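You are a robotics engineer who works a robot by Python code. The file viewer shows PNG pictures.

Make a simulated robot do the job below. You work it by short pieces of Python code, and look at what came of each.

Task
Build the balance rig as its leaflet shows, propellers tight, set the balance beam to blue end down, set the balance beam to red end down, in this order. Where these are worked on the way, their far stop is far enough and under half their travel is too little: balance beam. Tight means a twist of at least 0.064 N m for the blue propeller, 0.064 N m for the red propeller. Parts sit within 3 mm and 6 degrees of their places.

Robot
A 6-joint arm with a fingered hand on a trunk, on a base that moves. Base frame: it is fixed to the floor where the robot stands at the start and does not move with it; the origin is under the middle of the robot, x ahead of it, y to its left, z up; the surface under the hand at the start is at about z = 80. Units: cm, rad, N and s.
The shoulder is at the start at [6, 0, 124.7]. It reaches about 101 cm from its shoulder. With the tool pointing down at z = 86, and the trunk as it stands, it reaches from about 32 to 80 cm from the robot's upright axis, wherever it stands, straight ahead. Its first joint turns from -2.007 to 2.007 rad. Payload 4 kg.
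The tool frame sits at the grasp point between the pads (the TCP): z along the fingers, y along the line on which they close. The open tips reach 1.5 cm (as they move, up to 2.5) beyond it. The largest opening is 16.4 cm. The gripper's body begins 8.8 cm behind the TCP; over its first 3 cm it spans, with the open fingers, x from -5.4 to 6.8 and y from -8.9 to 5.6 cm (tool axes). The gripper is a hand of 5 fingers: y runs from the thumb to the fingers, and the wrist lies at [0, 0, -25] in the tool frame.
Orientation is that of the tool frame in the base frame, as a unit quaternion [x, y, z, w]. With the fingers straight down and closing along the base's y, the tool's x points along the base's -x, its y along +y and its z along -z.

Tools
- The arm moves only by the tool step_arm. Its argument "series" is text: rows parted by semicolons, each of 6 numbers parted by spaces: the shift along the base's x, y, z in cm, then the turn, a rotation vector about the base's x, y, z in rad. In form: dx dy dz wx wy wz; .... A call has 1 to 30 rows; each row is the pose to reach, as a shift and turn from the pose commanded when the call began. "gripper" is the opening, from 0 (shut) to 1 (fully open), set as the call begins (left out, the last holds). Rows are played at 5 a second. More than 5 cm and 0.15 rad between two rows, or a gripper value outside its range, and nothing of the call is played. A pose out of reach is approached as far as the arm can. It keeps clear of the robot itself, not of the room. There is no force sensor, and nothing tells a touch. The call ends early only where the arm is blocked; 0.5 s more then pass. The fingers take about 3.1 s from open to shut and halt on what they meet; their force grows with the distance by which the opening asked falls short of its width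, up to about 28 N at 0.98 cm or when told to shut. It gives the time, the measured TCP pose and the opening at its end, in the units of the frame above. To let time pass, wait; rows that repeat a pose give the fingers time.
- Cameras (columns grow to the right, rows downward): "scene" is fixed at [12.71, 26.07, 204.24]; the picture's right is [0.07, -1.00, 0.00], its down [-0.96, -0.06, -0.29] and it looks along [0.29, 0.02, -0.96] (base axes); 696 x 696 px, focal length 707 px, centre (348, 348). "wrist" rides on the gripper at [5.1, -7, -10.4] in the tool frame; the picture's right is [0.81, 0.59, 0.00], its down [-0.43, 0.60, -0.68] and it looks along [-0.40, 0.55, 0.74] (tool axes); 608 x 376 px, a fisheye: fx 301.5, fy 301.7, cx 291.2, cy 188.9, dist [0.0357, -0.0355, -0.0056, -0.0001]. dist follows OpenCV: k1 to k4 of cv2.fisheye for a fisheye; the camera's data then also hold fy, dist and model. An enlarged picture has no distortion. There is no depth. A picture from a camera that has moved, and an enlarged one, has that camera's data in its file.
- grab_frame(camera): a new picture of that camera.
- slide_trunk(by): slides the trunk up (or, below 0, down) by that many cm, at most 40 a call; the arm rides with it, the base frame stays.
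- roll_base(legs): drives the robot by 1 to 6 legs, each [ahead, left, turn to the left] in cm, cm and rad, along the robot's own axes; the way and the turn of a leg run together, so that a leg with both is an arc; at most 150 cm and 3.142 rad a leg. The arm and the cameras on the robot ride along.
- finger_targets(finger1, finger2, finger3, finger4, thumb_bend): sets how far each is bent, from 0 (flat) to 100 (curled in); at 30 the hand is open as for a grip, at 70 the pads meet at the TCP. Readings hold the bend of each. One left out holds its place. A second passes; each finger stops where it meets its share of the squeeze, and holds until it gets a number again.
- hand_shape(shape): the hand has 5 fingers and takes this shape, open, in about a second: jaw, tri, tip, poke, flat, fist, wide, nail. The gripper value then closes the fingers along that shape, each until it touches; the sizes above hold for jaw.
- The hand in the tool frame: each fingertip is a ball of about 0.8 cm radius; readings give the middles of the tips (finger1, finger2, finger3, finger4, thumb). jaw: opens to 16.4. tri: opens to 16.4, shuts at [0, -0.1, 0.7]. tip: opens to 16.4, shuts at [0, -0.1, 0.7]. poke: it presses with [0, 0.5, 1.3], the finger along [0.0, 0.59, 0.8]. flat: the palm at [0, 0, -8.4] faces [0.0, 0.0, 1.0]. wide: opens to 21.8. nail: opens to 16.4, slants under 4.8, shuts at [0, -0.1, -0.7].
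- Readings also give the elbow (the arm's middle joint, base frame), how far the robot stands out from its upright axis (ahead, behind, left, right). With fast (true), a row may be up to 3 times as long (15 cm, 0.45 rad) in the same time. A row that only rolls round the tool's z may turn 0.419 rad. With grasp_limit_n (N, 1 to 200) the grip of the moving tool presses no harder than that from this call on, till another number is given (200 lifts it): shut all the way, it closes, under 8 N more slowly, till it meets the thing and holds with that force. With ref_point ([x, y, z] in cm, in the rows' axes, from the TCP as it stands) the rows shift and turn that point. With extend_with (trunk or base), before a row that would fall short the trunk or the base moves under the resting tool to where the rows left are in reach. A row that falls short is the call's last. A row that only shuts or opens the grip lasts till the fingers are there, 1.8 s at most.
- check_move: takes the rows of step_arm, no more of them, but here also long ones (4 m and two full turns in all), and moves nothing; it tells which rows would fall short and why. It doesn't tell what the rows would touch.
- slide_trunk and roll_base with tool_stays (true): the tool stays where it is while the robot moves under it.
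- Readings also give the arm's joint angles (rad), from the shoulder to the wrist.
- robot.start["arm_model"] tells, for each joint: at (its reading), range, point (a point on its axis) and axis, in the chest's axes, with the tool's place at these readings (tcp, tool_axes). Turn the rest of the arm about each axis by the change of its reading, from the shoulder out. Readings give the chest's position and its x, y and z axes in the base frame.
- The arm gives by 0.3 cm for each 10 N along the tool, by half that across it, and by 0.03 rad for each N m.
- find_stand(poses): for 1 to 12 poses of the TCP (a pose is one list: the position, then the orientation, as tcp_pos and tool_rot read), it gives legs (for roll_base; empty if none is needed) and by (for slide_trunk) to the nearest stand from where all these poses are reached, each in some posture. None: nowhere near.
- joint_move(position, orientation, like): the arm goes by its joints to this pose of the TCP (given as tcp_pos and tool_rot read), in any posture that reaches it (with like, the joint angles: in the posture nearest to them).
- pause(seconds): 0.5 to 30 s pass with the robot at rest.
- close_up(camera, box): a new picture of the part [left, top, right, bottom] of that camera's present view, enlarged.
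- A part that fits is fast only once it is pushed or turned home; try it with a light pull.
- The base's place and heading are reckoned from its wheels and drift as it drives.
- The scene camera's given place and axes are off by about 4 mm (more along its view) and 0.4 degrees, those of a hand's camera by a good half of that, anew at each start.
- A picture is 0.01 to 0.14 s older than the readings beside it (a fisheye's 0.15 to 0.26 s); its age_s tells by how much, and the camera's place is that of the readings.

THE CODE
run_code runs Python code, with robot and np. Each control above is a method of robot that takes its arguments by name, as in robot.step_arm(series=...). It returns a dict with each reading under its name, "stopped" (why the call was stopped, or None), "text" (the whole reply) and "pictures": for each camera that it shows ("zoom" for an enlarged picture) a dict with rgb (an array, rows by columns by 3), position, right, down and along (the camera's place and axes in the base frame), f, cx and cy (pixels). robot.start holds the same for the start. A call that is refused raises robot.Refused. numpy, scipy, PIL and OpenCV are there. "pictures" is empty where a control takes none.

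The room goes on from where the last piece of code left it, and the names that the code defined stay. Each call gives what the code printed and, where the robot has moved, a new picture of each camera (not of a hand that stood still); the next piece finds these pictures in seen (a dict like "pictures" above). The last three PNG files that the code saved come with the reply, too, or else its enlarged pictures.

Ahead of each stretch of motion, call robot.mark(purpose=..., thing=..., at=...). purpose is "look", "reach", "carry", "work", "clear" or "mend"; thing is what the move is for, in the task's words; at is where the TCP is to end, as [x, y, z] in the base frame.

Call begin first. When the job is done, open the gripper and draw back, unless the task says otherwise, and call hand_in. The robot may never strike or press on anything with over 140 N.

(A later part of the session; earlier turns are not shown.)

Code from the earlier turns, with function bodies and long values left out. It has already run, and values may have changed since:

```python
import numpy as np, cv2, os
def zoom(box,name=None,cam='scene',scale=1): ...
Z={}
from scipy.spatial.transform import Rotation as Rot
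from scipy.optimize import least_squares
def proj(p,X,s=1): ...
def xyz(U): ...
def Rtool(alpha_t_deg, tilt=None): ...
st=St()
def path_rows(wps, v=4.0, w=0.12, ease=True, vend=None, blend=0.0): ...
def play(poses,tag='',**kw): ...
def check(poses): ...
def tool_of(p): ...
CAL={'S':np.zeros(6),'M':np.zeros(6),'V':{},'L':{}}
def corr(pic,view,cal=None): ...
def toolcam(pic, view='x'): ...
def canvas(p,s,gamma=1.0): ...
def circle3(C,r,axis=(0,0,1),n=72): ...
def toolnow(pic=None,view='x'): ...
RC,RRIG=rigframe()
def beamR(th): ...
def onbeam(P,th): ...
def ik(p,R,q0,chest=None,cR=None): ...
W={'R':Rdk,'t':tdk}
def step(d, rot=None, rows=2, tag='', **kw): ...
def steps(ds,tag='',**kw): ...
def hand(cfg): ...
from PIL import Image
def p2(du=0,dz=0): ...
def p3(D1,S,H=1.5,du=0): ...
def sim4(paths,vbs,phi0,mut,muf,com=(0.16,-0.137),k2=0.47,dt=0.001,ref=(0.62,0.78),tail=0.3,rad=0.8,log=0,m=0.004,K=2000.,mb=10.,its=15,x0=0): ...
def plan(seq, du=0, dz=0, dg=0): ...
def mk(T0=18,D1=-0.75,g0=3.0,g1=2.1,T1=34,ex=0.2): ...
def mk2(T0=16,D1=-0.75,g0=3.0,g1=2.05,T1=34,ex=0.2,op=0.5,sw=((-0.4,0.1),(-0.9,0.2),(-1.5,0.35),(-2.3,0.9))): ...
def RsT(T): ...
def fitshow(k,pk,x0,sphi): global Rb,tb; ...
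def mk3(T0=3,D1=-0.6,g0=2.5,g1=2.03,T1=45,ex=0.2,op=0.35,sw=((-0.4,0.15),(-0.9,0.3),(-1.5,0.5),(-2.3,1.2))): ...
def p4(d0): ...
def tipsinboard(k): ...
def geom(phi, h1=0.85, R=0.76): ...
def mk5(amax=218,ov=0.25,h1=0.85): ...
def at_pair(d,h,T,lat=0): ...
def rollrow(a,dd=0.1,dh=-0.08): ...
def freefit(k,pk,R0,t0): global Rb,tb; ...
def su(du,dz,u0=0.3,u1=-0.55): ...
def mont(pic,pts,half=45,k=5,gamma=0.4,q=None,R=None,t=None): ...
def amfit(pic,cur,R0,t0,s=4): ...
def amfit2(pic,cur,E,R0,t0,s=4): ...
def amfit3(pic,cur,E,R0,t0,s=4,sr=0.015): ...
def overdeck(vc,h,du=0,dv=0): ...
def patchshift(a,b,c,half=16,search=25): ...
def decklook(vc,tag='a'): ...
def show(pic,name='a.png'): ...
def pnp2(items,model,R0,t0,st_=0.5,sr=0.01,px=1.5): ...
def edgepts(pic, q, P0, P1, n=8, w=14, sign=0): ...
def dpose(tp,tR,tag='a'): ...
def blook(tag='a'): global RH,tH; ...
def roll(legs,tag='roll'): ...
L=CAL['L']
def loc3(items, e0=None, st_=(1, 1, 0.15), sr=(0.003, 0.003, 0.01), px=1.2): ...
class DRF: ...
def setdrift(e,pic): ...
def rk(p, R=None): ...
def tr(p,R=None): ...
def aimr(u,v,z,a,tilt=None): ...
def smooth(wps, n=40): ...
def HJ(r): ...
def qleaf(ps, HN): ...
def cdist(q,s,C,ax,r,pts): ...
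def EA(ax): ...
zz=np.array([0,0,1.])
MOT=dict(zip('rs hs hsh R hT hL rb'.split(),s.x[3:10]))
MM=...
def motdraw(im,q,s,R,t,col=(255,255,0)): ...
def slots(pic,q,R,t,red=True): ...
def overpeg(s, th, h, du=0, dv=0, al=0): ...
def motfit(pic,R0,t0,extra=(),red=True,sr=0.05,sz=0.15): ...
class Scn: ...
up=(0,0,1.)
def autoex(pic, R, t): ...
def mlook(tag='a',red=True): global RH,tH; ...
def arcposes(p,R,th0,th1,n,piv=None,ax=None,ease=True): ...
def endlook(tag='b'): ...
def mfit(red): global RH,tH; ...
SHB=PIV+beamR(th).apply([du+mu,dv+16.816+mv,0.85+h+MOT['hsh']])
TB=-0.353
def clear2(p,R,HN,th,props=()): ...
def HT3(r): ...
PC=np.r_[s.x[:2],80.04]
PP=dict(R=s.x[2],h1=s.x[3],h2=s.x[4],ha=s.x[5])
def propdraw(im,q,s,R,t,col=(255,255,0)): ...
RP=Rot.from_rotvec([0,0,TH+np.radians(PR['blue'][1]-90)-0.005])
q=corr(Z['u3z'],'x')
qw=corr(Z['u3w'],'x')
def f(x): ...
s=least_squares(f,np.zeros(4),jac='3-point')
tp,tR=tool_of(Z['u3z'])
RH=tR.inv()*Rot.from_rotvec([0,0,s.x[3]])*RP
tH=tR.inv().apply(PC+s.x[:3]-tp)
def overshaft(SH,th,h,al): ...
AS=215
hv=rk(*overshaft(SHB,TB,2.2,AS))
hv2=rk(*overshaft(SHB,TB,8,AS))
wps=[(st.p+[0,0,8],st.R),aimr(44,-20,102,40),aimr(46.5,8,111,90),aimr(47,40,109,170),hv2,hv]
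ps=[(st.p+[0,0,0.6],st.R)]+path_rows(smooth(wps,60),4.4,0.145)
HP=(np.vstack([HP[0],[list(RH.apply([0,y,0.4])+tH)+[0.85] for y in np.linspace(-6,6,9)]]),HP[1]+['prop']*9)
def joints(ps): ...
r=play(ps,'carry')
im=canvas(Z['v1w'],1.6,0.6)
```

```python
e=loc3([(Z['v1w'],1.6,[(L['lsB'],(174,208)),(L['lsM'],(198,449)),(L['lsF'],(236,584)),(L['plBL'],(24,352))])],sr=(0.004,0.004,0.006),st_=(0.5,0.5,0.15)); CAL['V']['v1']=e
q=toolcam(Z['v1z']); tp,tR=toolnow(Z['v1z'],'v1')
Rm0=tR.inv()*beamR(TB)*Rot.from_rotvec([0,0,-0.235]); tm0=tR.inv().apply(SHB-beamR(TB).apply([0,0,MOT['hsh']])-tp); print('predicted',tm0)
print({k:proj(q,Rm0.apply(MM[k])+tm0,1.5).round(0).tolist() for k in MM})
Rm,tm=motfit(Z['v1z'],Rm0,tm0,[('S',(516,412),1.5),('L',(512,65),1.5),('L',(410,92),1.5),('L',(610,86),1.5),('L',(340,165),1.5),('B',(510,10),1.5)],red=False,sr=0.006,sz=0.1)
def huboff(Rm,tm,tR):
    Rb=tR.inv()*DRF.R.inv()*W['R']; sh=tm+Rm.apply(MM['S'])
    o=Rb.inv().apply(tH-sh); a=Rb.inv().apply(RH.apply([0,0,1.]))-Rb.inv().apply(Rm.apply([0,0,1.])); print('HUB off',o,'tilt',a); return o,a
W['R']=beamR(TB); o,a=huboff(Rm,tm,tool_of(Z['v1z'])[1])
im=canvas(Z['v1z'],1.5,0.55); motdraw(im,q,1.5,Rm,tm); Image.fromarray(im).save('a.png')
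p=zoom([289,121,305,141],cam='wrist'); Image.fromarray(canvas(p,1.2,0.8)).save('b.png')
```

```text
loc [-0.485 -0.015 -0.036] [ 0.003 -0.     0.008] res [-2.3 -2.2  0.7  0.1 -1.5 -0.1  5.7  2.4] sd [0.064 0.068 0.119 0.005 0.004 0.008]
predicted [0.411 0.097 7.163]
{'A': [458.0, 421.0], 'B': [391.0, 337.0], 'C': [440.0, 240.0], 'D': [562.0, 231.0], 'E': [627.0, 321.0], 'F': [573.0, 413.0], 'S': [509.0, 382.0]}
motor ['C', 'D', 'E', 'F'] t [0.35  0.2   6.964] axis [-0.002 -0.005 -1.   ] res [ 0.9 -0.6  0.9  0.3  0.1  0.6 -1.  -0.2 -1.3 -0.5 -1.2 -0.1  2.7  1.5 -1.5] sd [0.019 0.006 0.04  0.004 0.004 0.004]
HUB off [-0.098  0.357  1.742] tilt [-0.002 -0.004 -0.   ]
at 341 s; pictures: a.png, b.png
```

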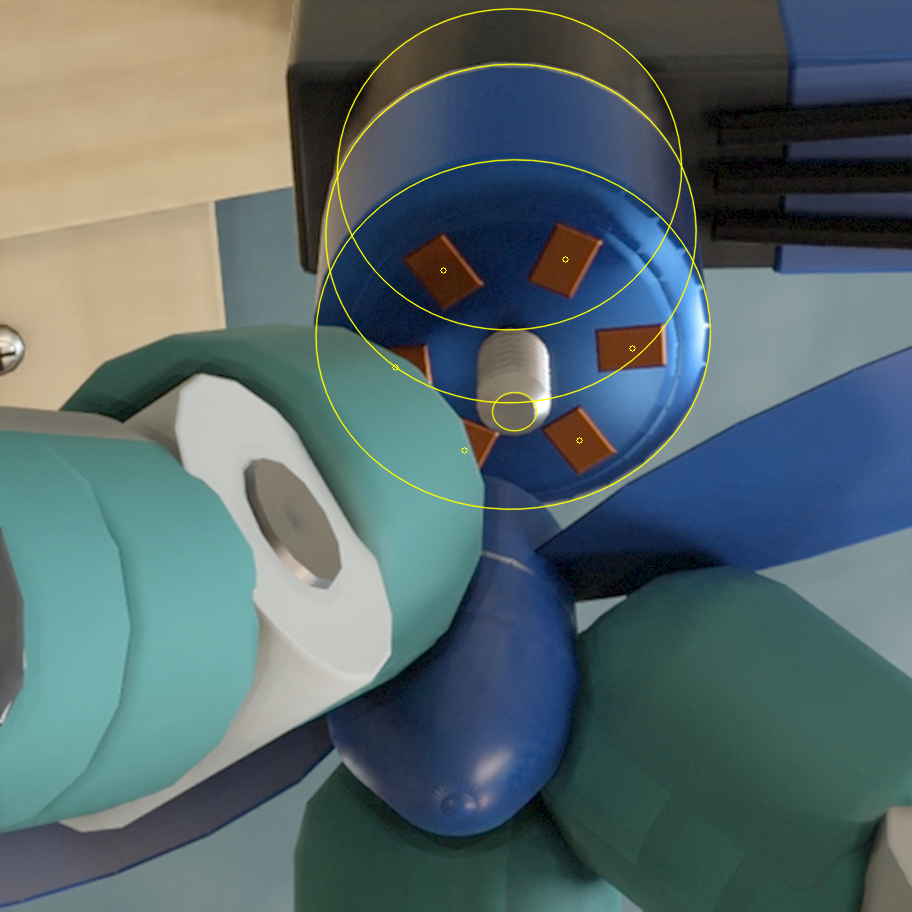

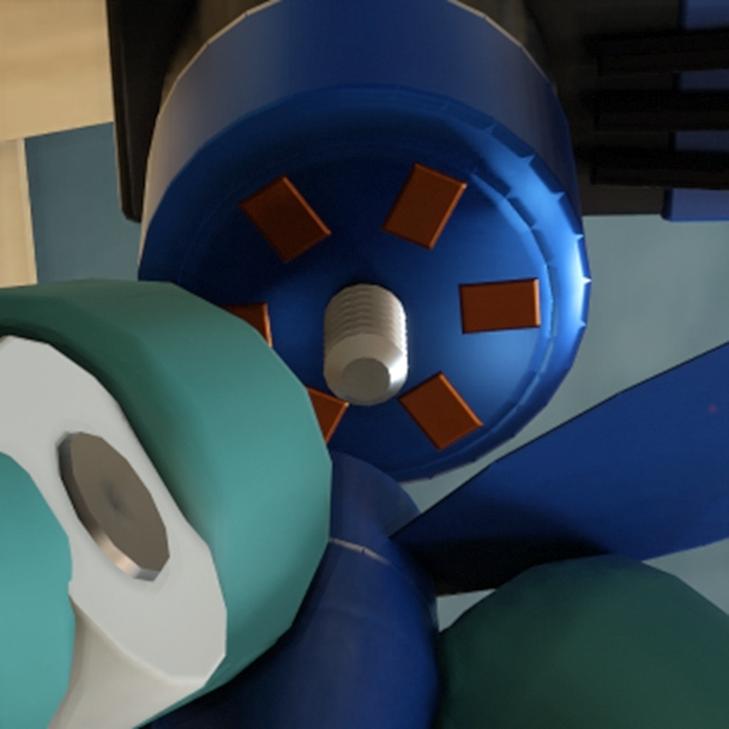

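```python
step([0.10,-0.36,-1.45],rot=[-0.003,0.002,0],rows=4,tag='lower')
class MT: pass
MT.tp,MT.tR=tool_of(Z['v1z']); MT.C=MT.tp+MT.tR.apply(tm); MT.R=MT.tR*Rm
def whitepts(pic,q,R,t,red,azs=(-50,-30,-10,10,30,50),w=22):
    g=cv2.GaussianBlur(pic['rgb'].astype(np.float32),(0,0),0.9)[...,1 if red else 0]; ax=R.apply([0,0,1.]); toc=q['position']-t; er=toc-ax*(toc@ax); er/=np.linalg.norm(er); out=[]
    rgb=cv2.GaussianBlur(pic['rgb'].astype(np.float32),(0,0),1.5)
    for a in azs:
        u=proj(q,t+ax*MOT['hL']+Rot.from_rotvec(ax*np.radians(a)).apply(er)*MOT['R']); x=int(round(u[0])); ys=np.arange(int(u[1])-w,int(u[1])+w+1)
        if ys[0]<8 or ys[-1]>598 or not 2<x<605: continue
        pr=g[ys,x]-0.5*(g[ys-4,x]+g[ys+4,x]); i=pr.argmax()
        below=rgb[ys[i]+7,x]; ok=(below[0]>1.6*below[1]) if red else (below[2]>1.3*below[1])
        if 0<i<len(ys)-1 and pr[i]>5 and ok: out.append(('L',(x,ys[i]+0.5*(pr[i-1]-pr[i+1])/(pr[i-1]-2*pr[i]+pr[i+1])),1))
    return out
def slook(red=False,tag='a',sz=0.08,box=[235,95,345,205]):
    pic=zoom(box,cam='wrist'); q=toolcam(pic); tp,tR=tool_of(pic); tp=np.array(st.last['tcp_pos'])*0.5+tp*0.5
    R0,t0=tR.inv()*MT.R,tR.inv().apply(MT.C-tp); ex=whitepts(pic,q,R0,t0,red); print('pred',t0,len(ex))
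    R,t=motfit(pic,R0,t0,ex,red,sr=0.005,sz=sz); ex=whitepts(pic,q,R,t,red,w=8); R,t=motfit(pic,R0,t0+(t-t0)*[1,1,0.5],ex,red,sr=0.005,sz=sz)
    o,a=huboff(R,t,tR); print('err in beam axes',W['R'].inv().apply(np.array(st.last['tcp_pos'])-st.p))
    im=canvas(pic,1.5,0.55); motdraw(im,q,1.5,R,t); propdraw(im,q,1.5,RH,tH,(0,255,0)); Image.fromarray(im).save(tag+'.png'); MT.last=(R,t,pic); return o,a
o,a=slook()
```

```text
lower t 341.8 stopped None uvz [50.972 55.332 92.92 ] err(uvz) [ 0.007  0.16  -0.041] rot err [-0.     0.007  0.002] open 1.06
pred [-0.311 -0.011  5.612] 1
motor [] t [-0.278 -0.195  5.617] axis [ 0.007  0.005 -1.   ] res [0.] sd [0.186 0.238 0.079 0.005 0.005 0.005]
motor [] t [-0.249 -0.249  5.617] axis [ 0.007  0.005 -1.   ] res [0.] sd [0.108 0.283 0.079 0.005 0.005 0.005]
HUB off [-0.112 -0.331  0.393] tilt [ 0.001  0.009 -0.   ]
err in beam axes [0.008 0.164 0.017]
at 342 s; pictures: scene, wrist, a.png
```

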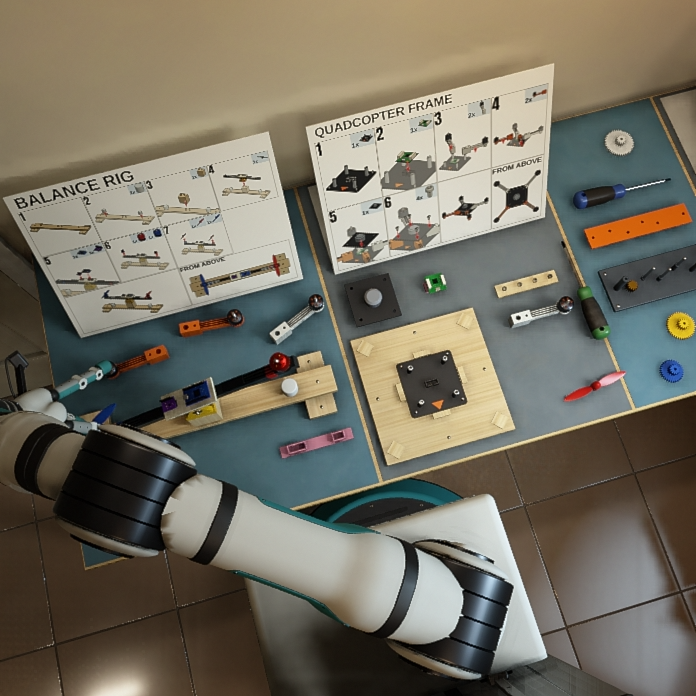

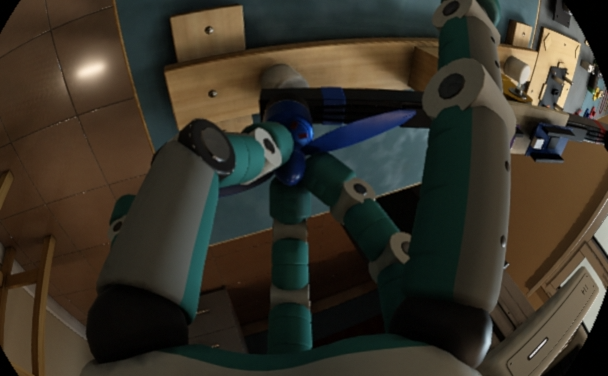

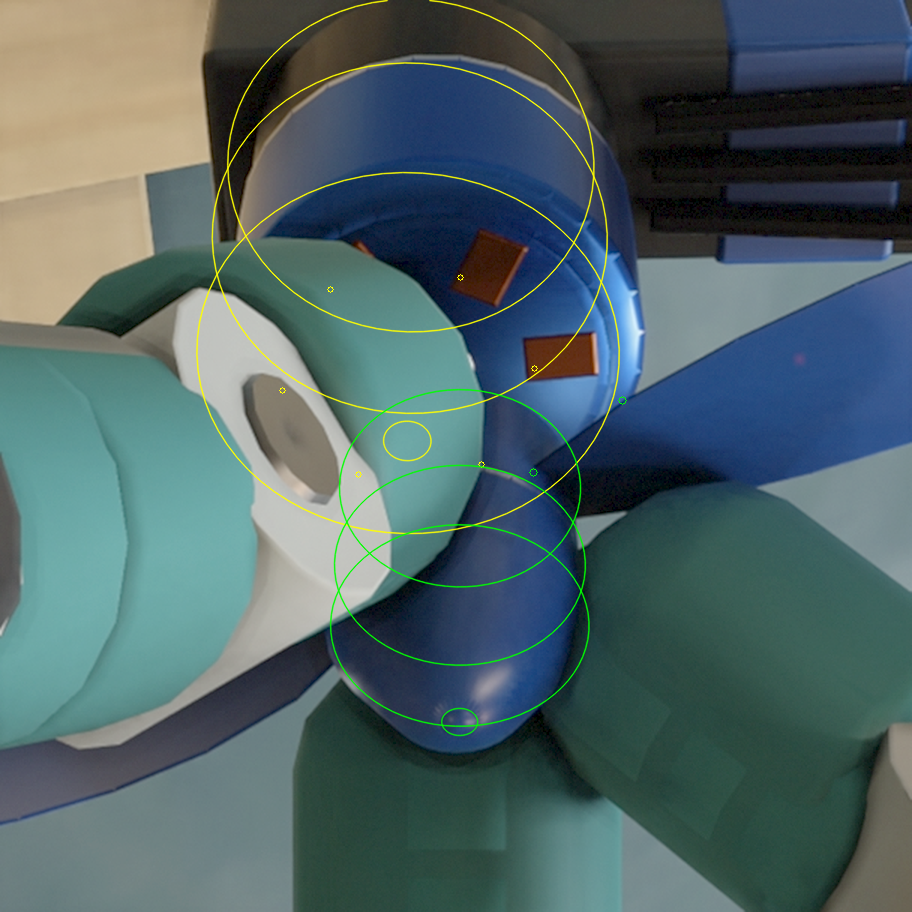

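```python
def slook(red=False,tag='a',sz=0.06,box=[235,95,345,205],zfix=None):
    pic=zoom(box,cam='wrist'); q=toolcam(pic); tp,tR=tool_of(pic); tp=np.array(st.last['tcp_pos'])*0.5+tp*0.5
    R0,t0=tR.inv()*MT.R,tR.inv().apply(MT.C-tp); print('pred',t0)
    if zfix is not None: t0[2]=zfix
    best=max([(len(slots(pic,q,R0,t0+[a,b,0],red))-0.1*np.hypot(a,b),a,b) for a in np.arange(-0.4,0.41,0.2) for b in np.arange(-0.4,0.41,0.2)]); t0=t0+[best[1],best[2],0]
    R,t=motfit(pic,R0,t0,[],red,sr=0.003,sz=sz); ex=whitepts(pic,q,R,t,red,w=9); R,t=motfit(pic,R0,t0+(t-t0)*[1,1,0],ex,red,sr=0.004,sz=sz)
    o,a=huboff(R,t,tR); print('err in beam axes',W['R'].inv().apply(np.array(st.last['tcp_pos'])-st.p))
    im=canvas(pic,1.5,0.55); motdraw(im,q,1.5,R,t); propdraw(im,q,1.5,RH,tH,(0,255,0)); Image.fromarray(im).save(tag+'.png'); MT.last=(R,t,pic); return o,a
o,a=slook()
SCN=Scn([(Z['v1w'],1.6,[((174,208),L['lsB'],up),((198,449),L['lsM'],up),((24,352),L['plBL'],up),((23,130),L['gFL'],up),((285,117),L['gFL'],up)]),(Z['v1w'],1.6,[((551,437),onbeam([0,0,-0.85],TB),W['R'].apply([0,0,1.])),((612,432),onbeam([0,0,-0.85],TB),W['R'].apply([0,0,1.]))])],'v1')
tp1,tR1=toolnow(Z['v1z'],'v1'); MT.Cw=tp1+tR1.apply(tm)
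tp,tR=SCN.look(); print('by landmarks',tR.inv().apply(MT.Cw-tp))
```

```text
pred [-0.311 -0.011  5.612]
motor ['D', 'E'] t [-0.068 -0.201  5.642] axis [ 0.007  0.006 -1.   ] res [-0.  -1.2  0.   1.3] sd [0.034 0.011 0.056 0.003 0.003 0.003]
motor ['D', 'E'] t [-0.129 -0.116  5.767] axis [ 0.012  0.002 -1.   ] res [ 0.1  0.3 -0.1  1.9 -0.1 -0.3 -0.5 -1.  -0.4] sd [0.021 0.007 0.042 0.004 0.003 0.004]
HUB off [-0.09  -0.148  0.543] tilt [-0.004  0.011  0.   ]
err in beam axes [0.008 0.164 0.017]
0.97 0.97 0.98 0.97 0.99 0.99 0.99 loc [-0.584  0.197  0.19 ] [0.006 0.005 0.005] res [ 0.1  0.3 -0.3 -0.4  0.   0.1 -0.2  0.   0.   0.   0.4 -0.8 -0.2  0.6] sd [0.035 0.089 0.026 0.008 0.004 0.003]
by landmarks [-0.167 -0.044  5.933]
at 342 s; pictures: a.png
```

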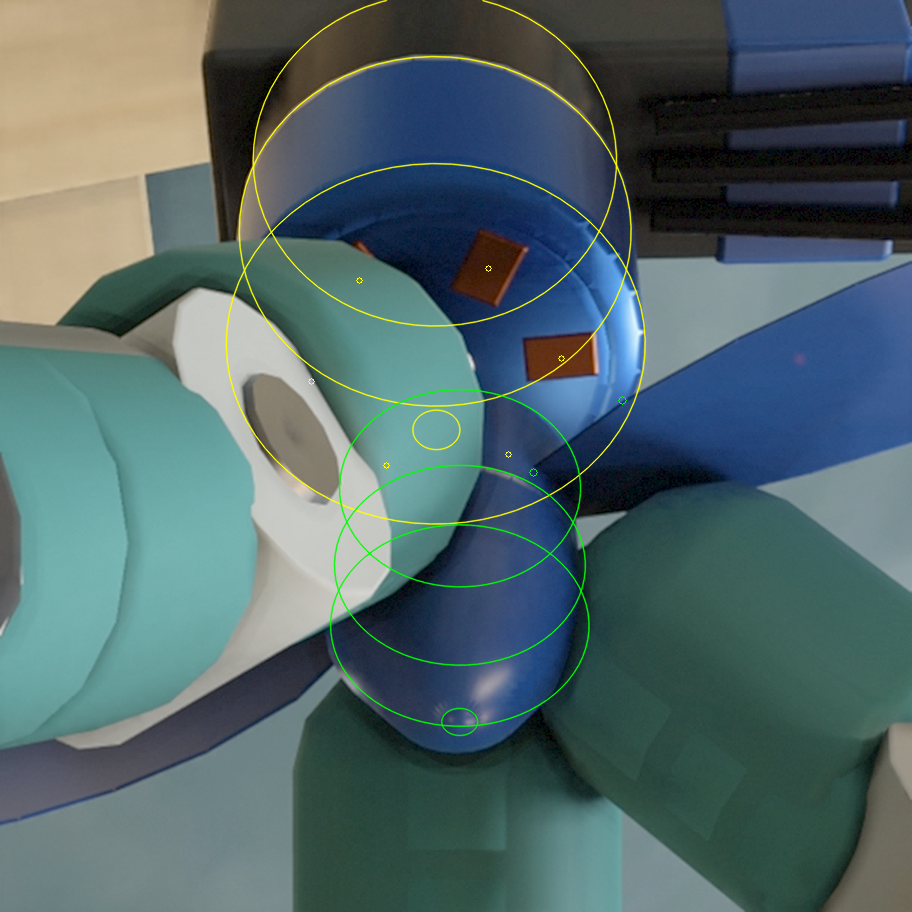

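```python
steps([[0.04,0.13,-0.15],[0.04,0.14,-0.4],[0.04,0.14,-0.6],[0.04,0.14,-0.8]],'on')
tp,tR=SCN.look(); zl=tR.inv().apply(MT.Cw-tp); print('by landmarks',zl)
o,a=slook(zfix=zl[2]-0.08)
```

```text
on t 343.0 stopped None uvz [50.898 55.305 92.44 ] err(uvz) [-0.106  0.278  0.278] rot err [0.005 0.003 0.003] open 1.06
0.97 0.96 0.98 0.97 0.99 0.99 0.99 loc [-0.516  0.051  0.198] [0.004 0.    0.007] res [ 0.3  0.   0.1 -0.7 -0.2  0.4 -0.3 -0.1  0.2  0.3 -0.1  0.1  0.1 -0.1] sd [0.032 0.076 0.024 0.008 0.004 0.003]
by landmarks [-0.17   0.076  5.163]
pred [-0.135  0.071  5.02 ]
motor ['D'] t [-0.14   0.011  5.084] axis [ 0.005  0.005 -1.   ] res [0. 0.] sd [0.038 0.012 0.06  0.003 0.003 0.003]
motor ['D'] t [-0.173  0.042  5.129] axis [ 0.008  0.004 -1.   ] res [-0.5  0.9 -0.3 -0.3 -0.4 -0.2  0.3] sd [0.025 0.008 0.048 0.004 0.003 0.004]
HUB off [ 0.074 -0.102 -0.097] tilt [-0.     0.009  0.   ]
err in beam axes [-0.106  0.165  0.357]
at 343 s; pictures: scene, wrist, a.png
```

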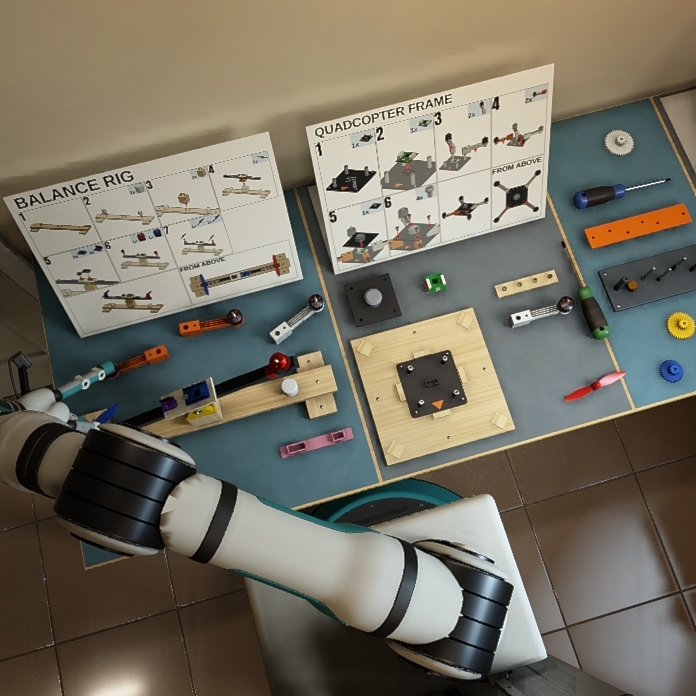

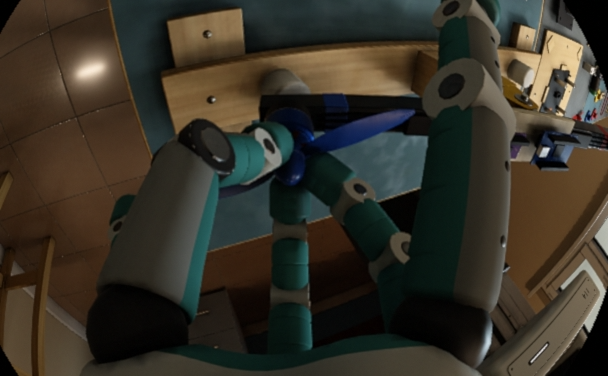

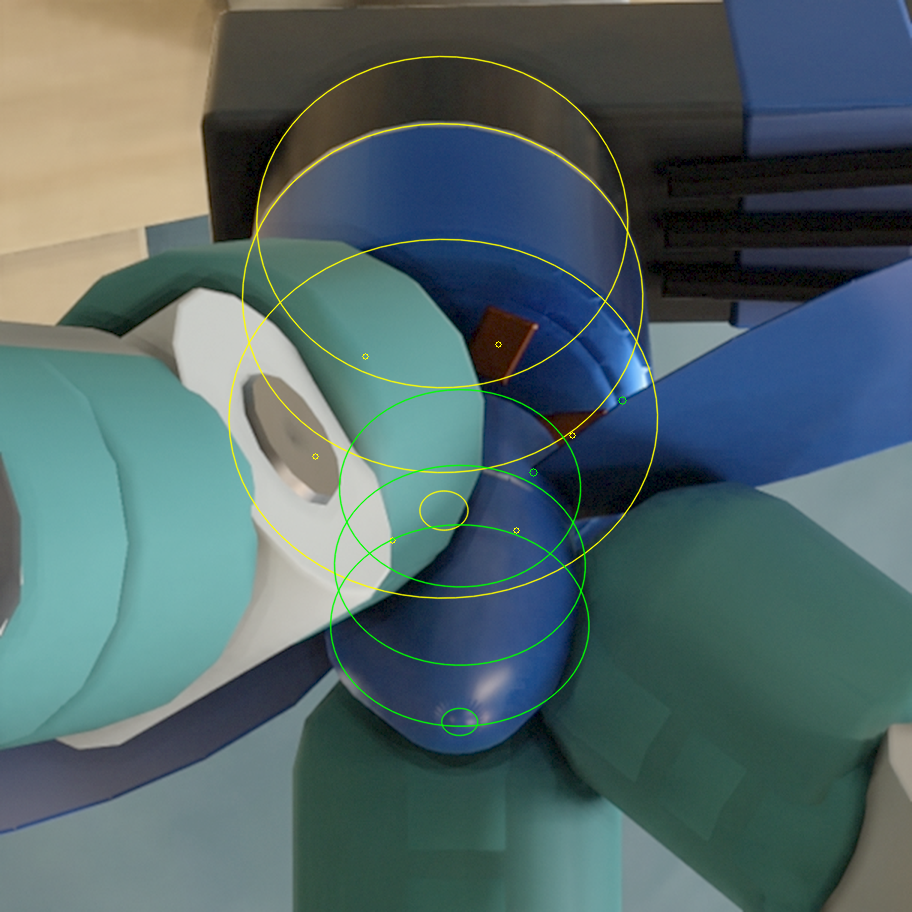

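```python
Z['v3']=MT.last[2]; Z['v3w']=zoom([180,60,430,230],cam='wrist')
steps([[-0.04,0.08,-0.05],[-0.05,0.10,-0.18],[-0.05,0.10,-0.3]],'on')
tp,tR=SCN.look(); zl=tR.inv().apply(MT.Cw-tp); print('by landmarks',zl)
o,a=slook(zfix=zl[2]-0.05)
Z['v4w']=zoom([180,60,430,230],cam='wrist'); print('tip',patchshift(Z['v3w'],Z['v4w'],(548,237),10,15),'far blade',patchshift(Z['v3w'],Z['v4w'],(130,426),10,15))
```

```text
on t 343.8 stopped None uvz [50.956 55.316 92.14 ] err(uvz) [0.001 0.299 0.294] rot err [0.002 0.003 0.005] open 1.06
0.97 0.95 0.98 0.97 0.99 0.99 0.99 loc [-0.45  -0.038 -0.031] [ 0.006 -0.     0.006] res [ 0.   0.1  0.4  0.2 -0.1  0.  -0.1 -0.1  0.1 -0.1  0.2  0.  -0.4 -0.1] sd [0.029 0.079 0.026 0.008 0.003 0.003]
by landmarks [-0.108  0.02   4.877]
pred [-0.059  0.069  4.861]
motor ['D'] t [-0.075 -0.03   4.829] axis [ 0.006  0.005 -1.   ] res [0. 0.] sd [0.038 0.012 0.06  0.003 0.003 0.003]
motor ['D'] t [-0.104 -0.007  4.864] axis [ 0.009  0.005 -1.   ] res [-0.7  0.7 -0.3 -0.4 -0.4 -0.3  0.5] sd [0.025 0.008 0.048 0.004 0.003 0.004]
HUB off [-0.008 -0.071 -0.361] tilt [-0.    0.01  0.  ]
err in beam axes [0.001 0.179 0.38 ]
tip (array([1.9, 6.3]), 0.97) far blade (array([ 1.1, -5. ]), 0.98)
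at 344 s; pictures: scene, wrist, a.png
```

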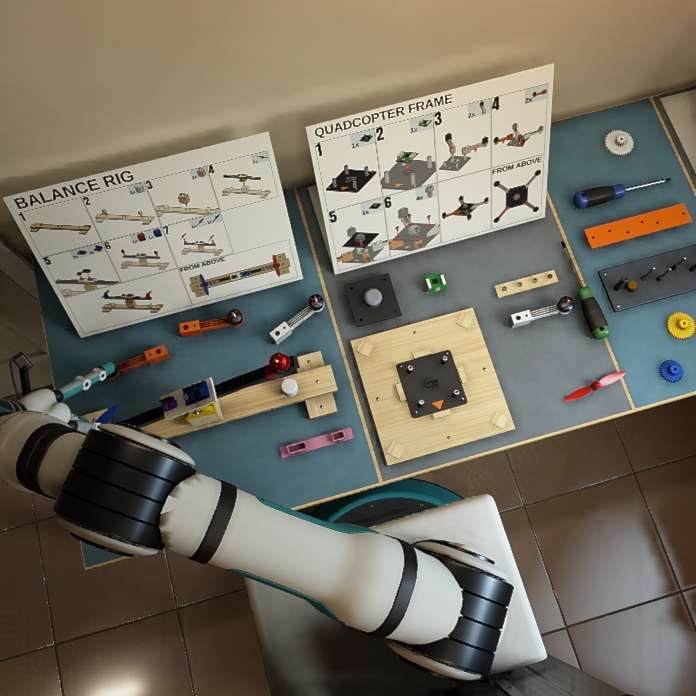

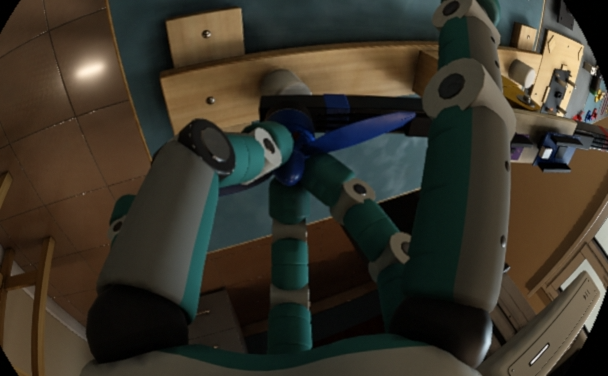

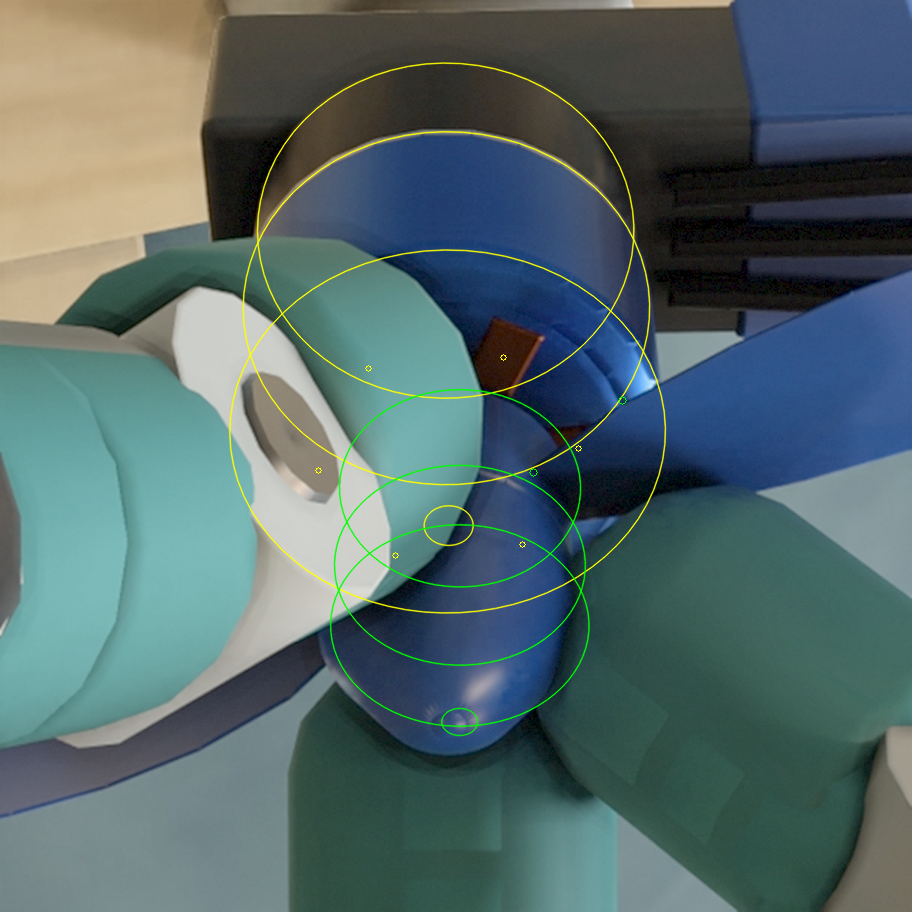

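```python
robot.mark(purpose='work',thing='blue propeller',at=[float(x) for x in st.p-W['R'].apply([0,0,0.3])])
def turn(ang,dz=0.0,rate=0.3,shift=(0,0),tag='turn',**kw):
    # roll about the tool's own axis (positive: clockwise seen from above), dz along the beam's normal
    n=max(1,int(np.ceil(abs(ang)/rate))); vel=np.minimum(1,np.minimum((np.arange(n+2)+1)/2.0,(n+2-np.arange(n+2))/2.0)); s=np.cumsum(vel)/vel.sum()
    ps=[(st.p+W['R'].apply([shift[0],shift[1],dz])*a,st.R*Rot.from_rotvec([0,0,ang*a])) for a in s]
    if abs(ang)>3.0:
        k=len(ps)//2; play(ps[:k],tag,**kw); return play(ps[k:],tag)
    return play(ps,tag,**kw)
Z['v4']=MT.last[2]
try: r=turn(1.5,-0.15,rate=0.25,shift=(0,0.03))
except robot.Refused as ex: print('refused',ex); r=turn(1.5,-0.15,rate=0.14,shift=(0,0.03))
print(r['fingertips'],r['joint angles'])
tp,tR=SCN.look(minsc=0.75); zl=tR.inv().apply(MT.Cw-tp); print('by landmarks',zl)
o,a=slook(zfix=zl[2]-0.05)
Z['v5w']=zoom([180,60,430,230],cam='wrist'); im=canvas(Z['v5w'],1.6,0.6); propdraw(im,toolcam(Z['v5w']),1.6,RH,tH); Image.fromarray(im).save('b.png')
```

```text
turn t 345.6 stopped None uvz [50.908 55.333 92.12 ] err(uvz) [-0.046  0.34   0.425] rot err [-0.002  0.004  0.008] open 0.99
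[[9.95, -3.18, 0.05], [0.8, 0.96, 0.61], [-0.63, 1.12, 0.64], [-8.96, -2.95, 0.47], [0.05, -1.21, 0.65]] [-0.937, 1.011, 0.0, 1.299, -0.223, 1.134, -1.19]
0.21 0.30 0.91 -0.01 0.92 0.95 0.99 loc [-0.436 -0.411 -0.799] [0.079 0.021 0.005] res [ -0.6  -0.6   0.3   1.    5.8   1.7  -1.  -10.3] sd [0.034 0.051 0.123 0.008 0.004 0.003]
by landmarks [ 0.207 -0.13   3.902]
pred [ 0.075 -0.005  4.795]
motor ['B'] t [ 0.131 -0.045  3.855] axis [ 0.004 -0.006 -1.   ] res [-0.  0.] sd [0.016 0.046 0.059 0.003 0.003 0.003]
motor ['B'] t [ 0.132 -0.047  3.852] axis [ 0.004 -0.006 -1.   ] res [-0.  0.] sd [0.016 0.046 0.059 0.004 0.004 0.004]
HUB off [ 0.046  0.195 -1.374] tilt [0.    0.007 0.   ]
err in beam axes [-0.046  0.172  0.517]
at 346 s; pictures: scene, wrist, a.png, b.png
```

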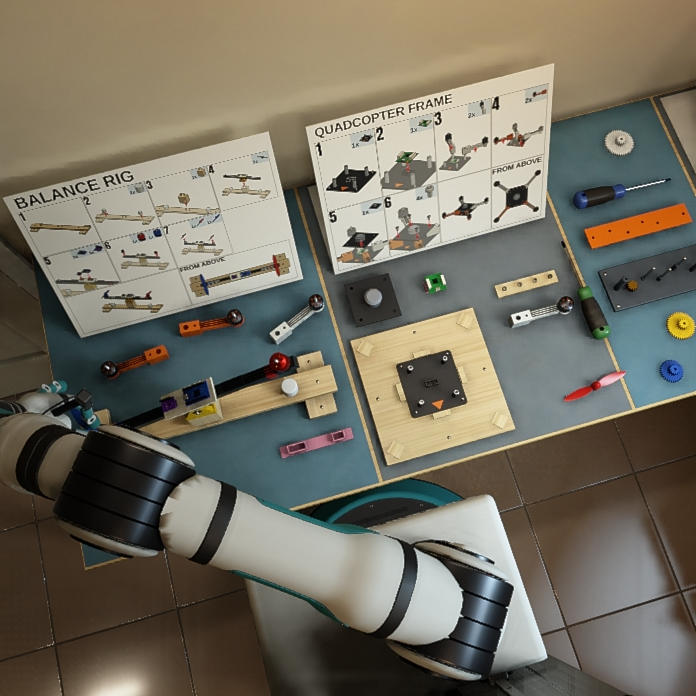

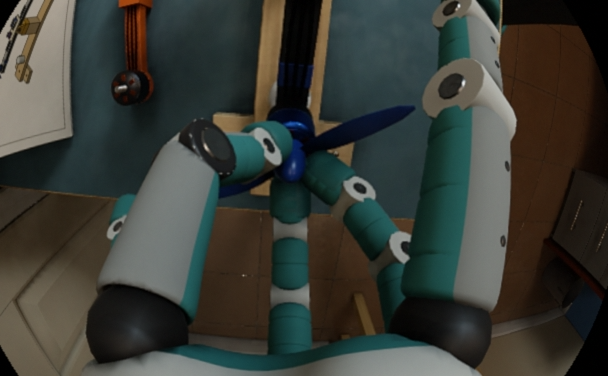

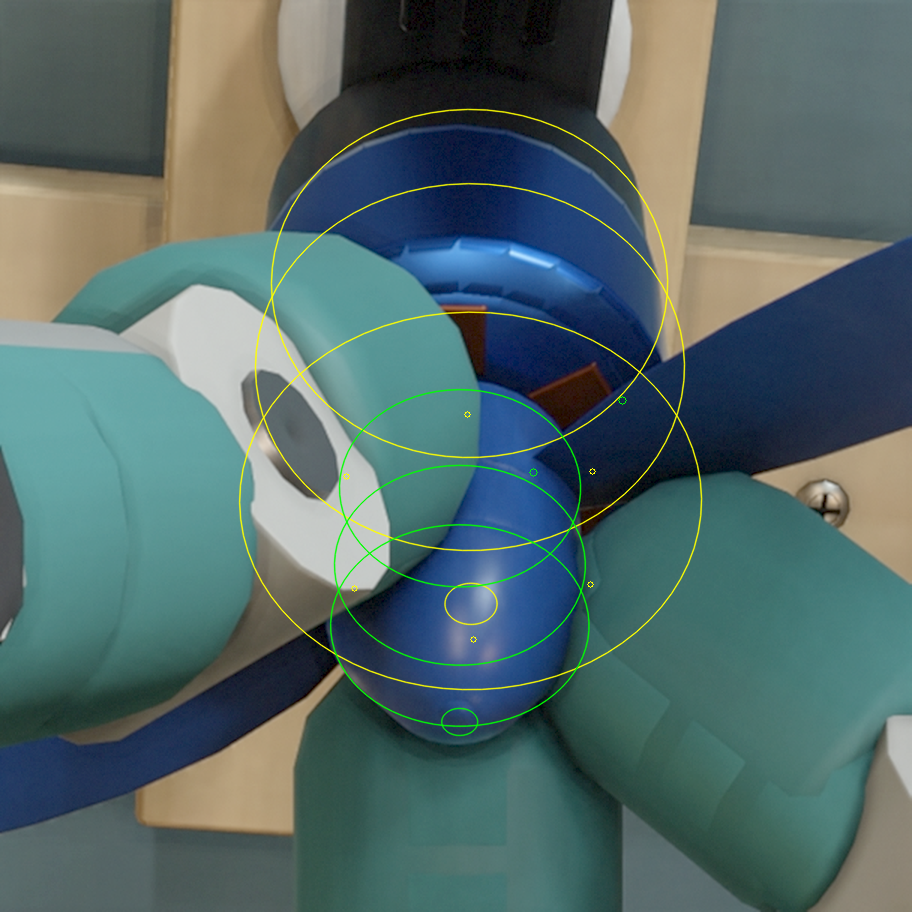

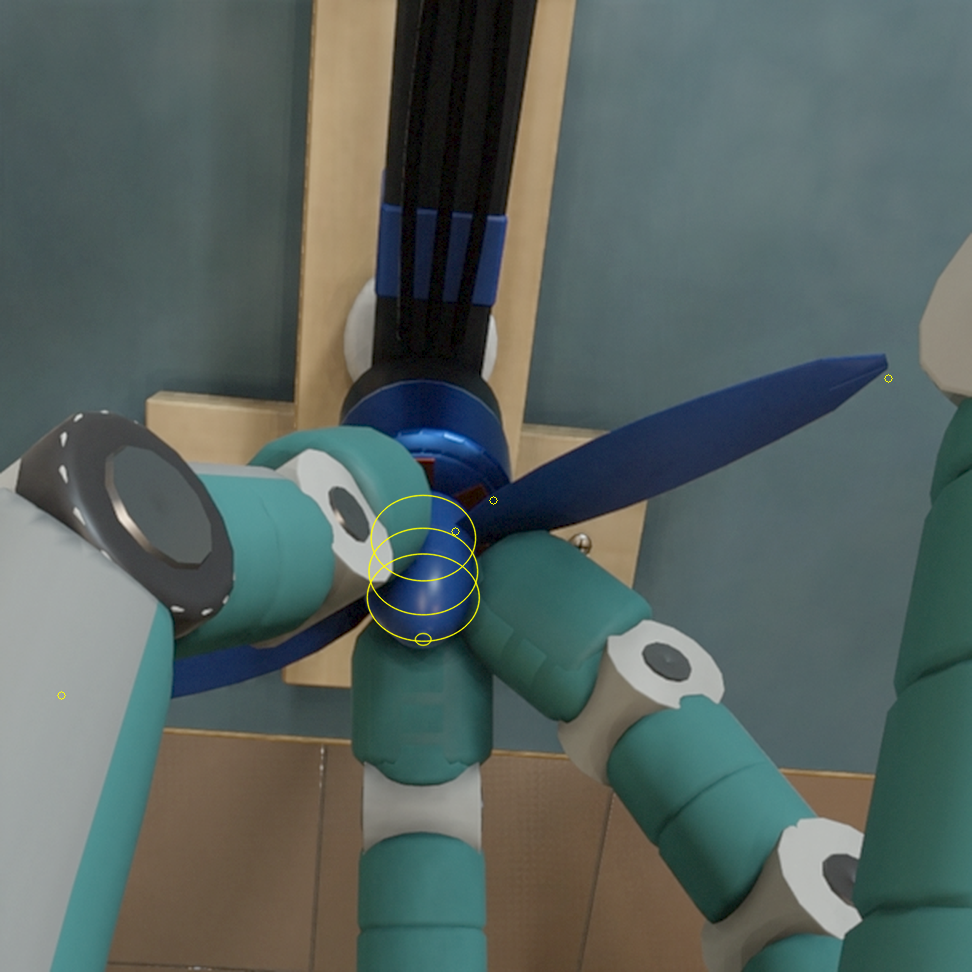

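```python
def gapof(pic,R,t,u,s=1.5,h=0.0):
    q=toolcam(pic); ax=R.apply([0,0,1.])
    return least_squares(lambda g:cdist(q,s,t+ax*(MOT['hs']+g[0]+h),ax,PP['R'],[u]),[0.3],jac='3-point').x[0]
R4=tool_of(Z['v4'])[1].inv()*MT.R
print('before the turn',gapof(Z['v4'],R4,np.array([-0.104,-0.007,4.864]),(500,396)),gapof(Z['v4'],R4,np.array([-0.104,-0.007,4.864]),(500,479),h=PP['h1']))
o,a=slook(zfix=4.85); R_,t_,pic=MT.last
print('now',gapof(pic,R_,t_,(500,384)),gapof(pic,R_,t_,(500,463),h=PP['h1']))
p=zoom([270,125,330,185],cam='wrist'); Image.fromarray(canvas(p,1.5,0.45)).save('b.png')
```

```text
before the turn 0.29881208483149363 0.3814224197079194
pred [ 0.075 -0.005  4.795]
motor ['F'] t [0.014 0.008 4.849] axis [ 0.004 -0.006 -1.   ] res [ 0. -0.] sd [0.016 0.037 0.059 0.003 0.003 0.003]
motor ['F'] t [-0.044  0.035  4.889] axis [ 0.013 -0.005 -1.   ] res [-2.1  1.6 -0.3 -1.6 -0.8 -0.5  0.3  1.3] sd [0.008 0.021 0.042 0.004 0.004 0.004]
HUB off [-0.008  0.04  -0.336] tilt [0.007 0.011 0.   ]
err in beam axes [-0.046  0.172  0.517]
now 0.3098613750476584 0.368661967088037
at 346 s; pictures: a.png, b.png
```

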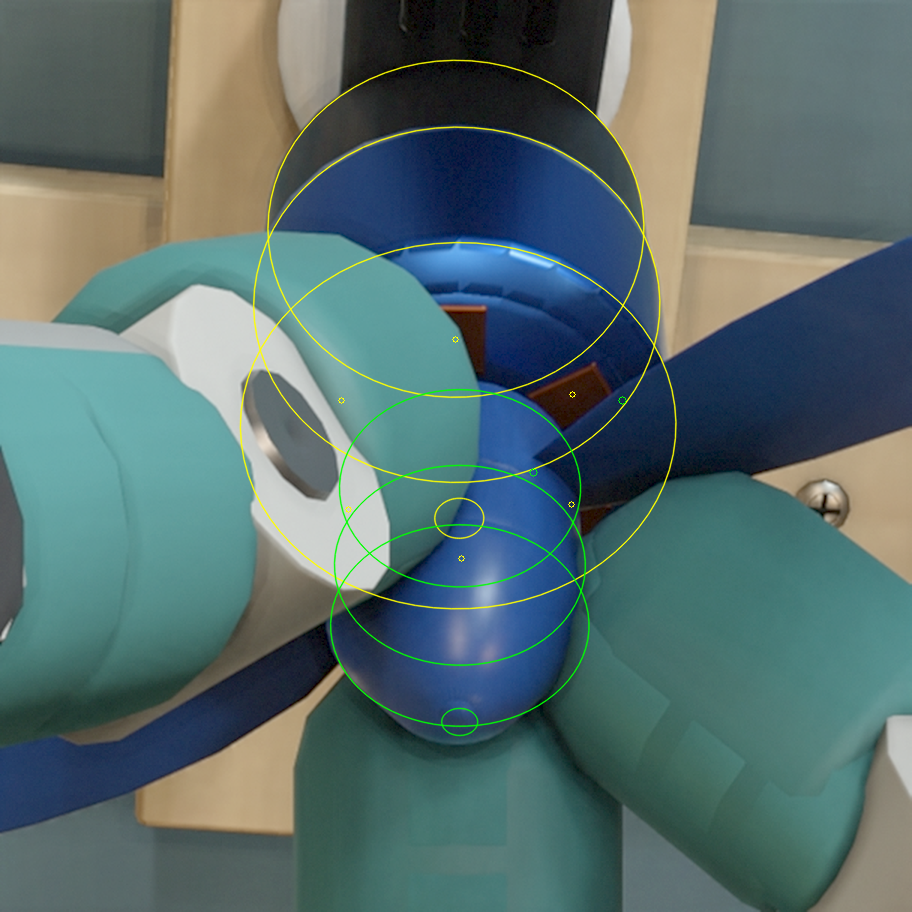

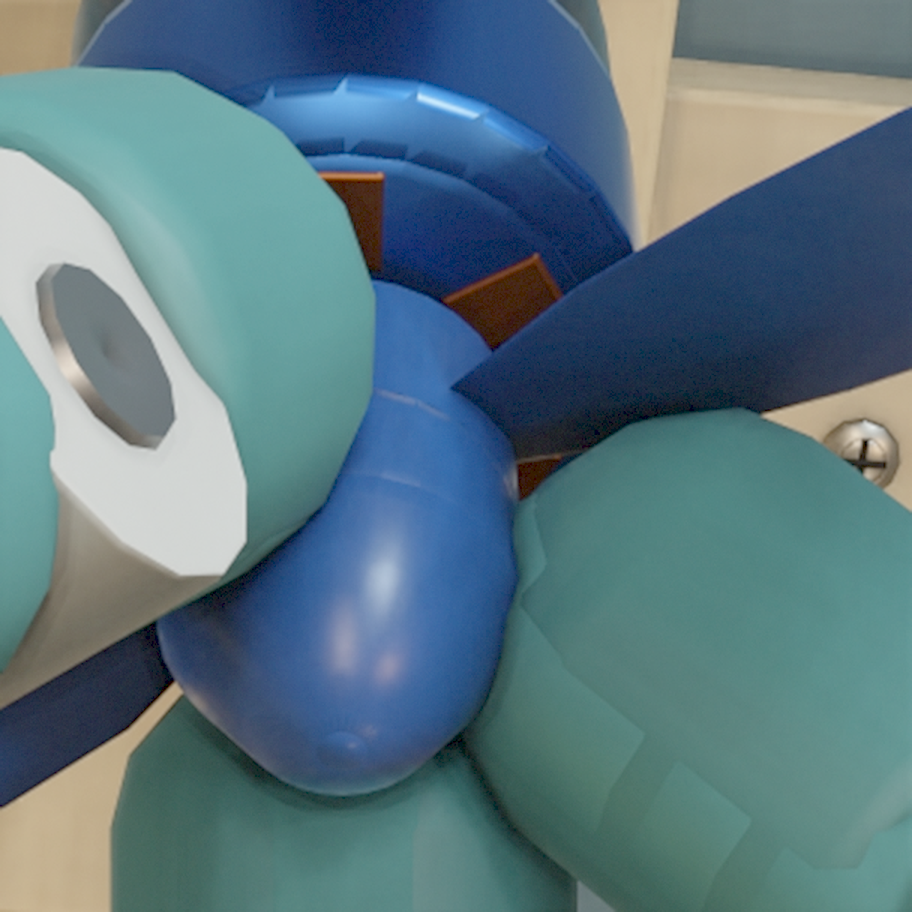

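```python
def pstate(red=False,tag='a',zf=None):
    # gap under the hub (from the seam and the white line) and the blade's lag in the hand
    o,a=slook(red,tag='c',zfix=zf); R_,t_,pic=MT.last; q=toolcam(pic); ax=R_.apply([0,0,1.])
    p=zoom([250,105,340,195],cam='wrist'); im=canvas(p,1.5,0.45); q=toolcam(p)
    for g,col in((0.0,(255,255,0)),(0.3,(0,255,0))):
        c=proj(q,circle3(t_+ax*(MOT['hs']+g),PP['R'],ax),1.5)
        for u in c[::2]: cv2.circle(im,(int(u[0]),int(u[1])),1,col,-1)
    Image.fromarray(im).save(tag+'.png')
    w=zoom([180,60,430,230],cam='wrist'); im=canvas(w,1.6,0.6); propdraw(im,toolcam(w),1.6,RH,tH); Image.fromarray(im).save('b.png')
    return R_,t_,p,w
r=turn(2.0,-0.03,rate=0.3); print(r['fingertips'],r['joint angles'])
R_,t_,p,w=pstate(zf=4.85)
```

```text
turn t 347.8 stopped None uvz [50.937 55.206 92.15 ] err(uvz) [-0.017  0.223  0.484] rot err [0.    0.007 0.005] open 1.1
[[9.95, -3.18, 0.05], [0.69, 1.01, 0.58], [-0.78, 0.99, 0.57], [-8.96, -2.95, 0.47], [0.05, -1.3, 0.62]] [-0.935, 1.014, 0.0, 1.295, -0.22, 1.134, 0.806]
pred [ 0.049 -0.164  4.77 ]
motor ['A', 'B'] t [-0.023 -0.029  4.904] axis [-0.004 -0.002 -1.   ] res [-1.7 -0.4  1.7  0.4] sd [0.036 0.007 0.055 0.003 0.003 0.003]
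motor ['A', 'B'] t [-0.063 -0.019  4.929] axis [ 0.003 -0.001 -1.   ] res [-2.6  0.4  0.5  1.  -1.4 -1.  -0.6  0.4  1.7] sd [0.021 0.006 0.04  0.003 0.003 0.004]
HUB off [ 0.063  0.05  -0.296] tilt [ 0.001 -0.003  0.   ]
err in beam axes [-0.017  0.042  0.531]
at 348 s; pictures: scene, wrist, c.png, a.png, b.png
```

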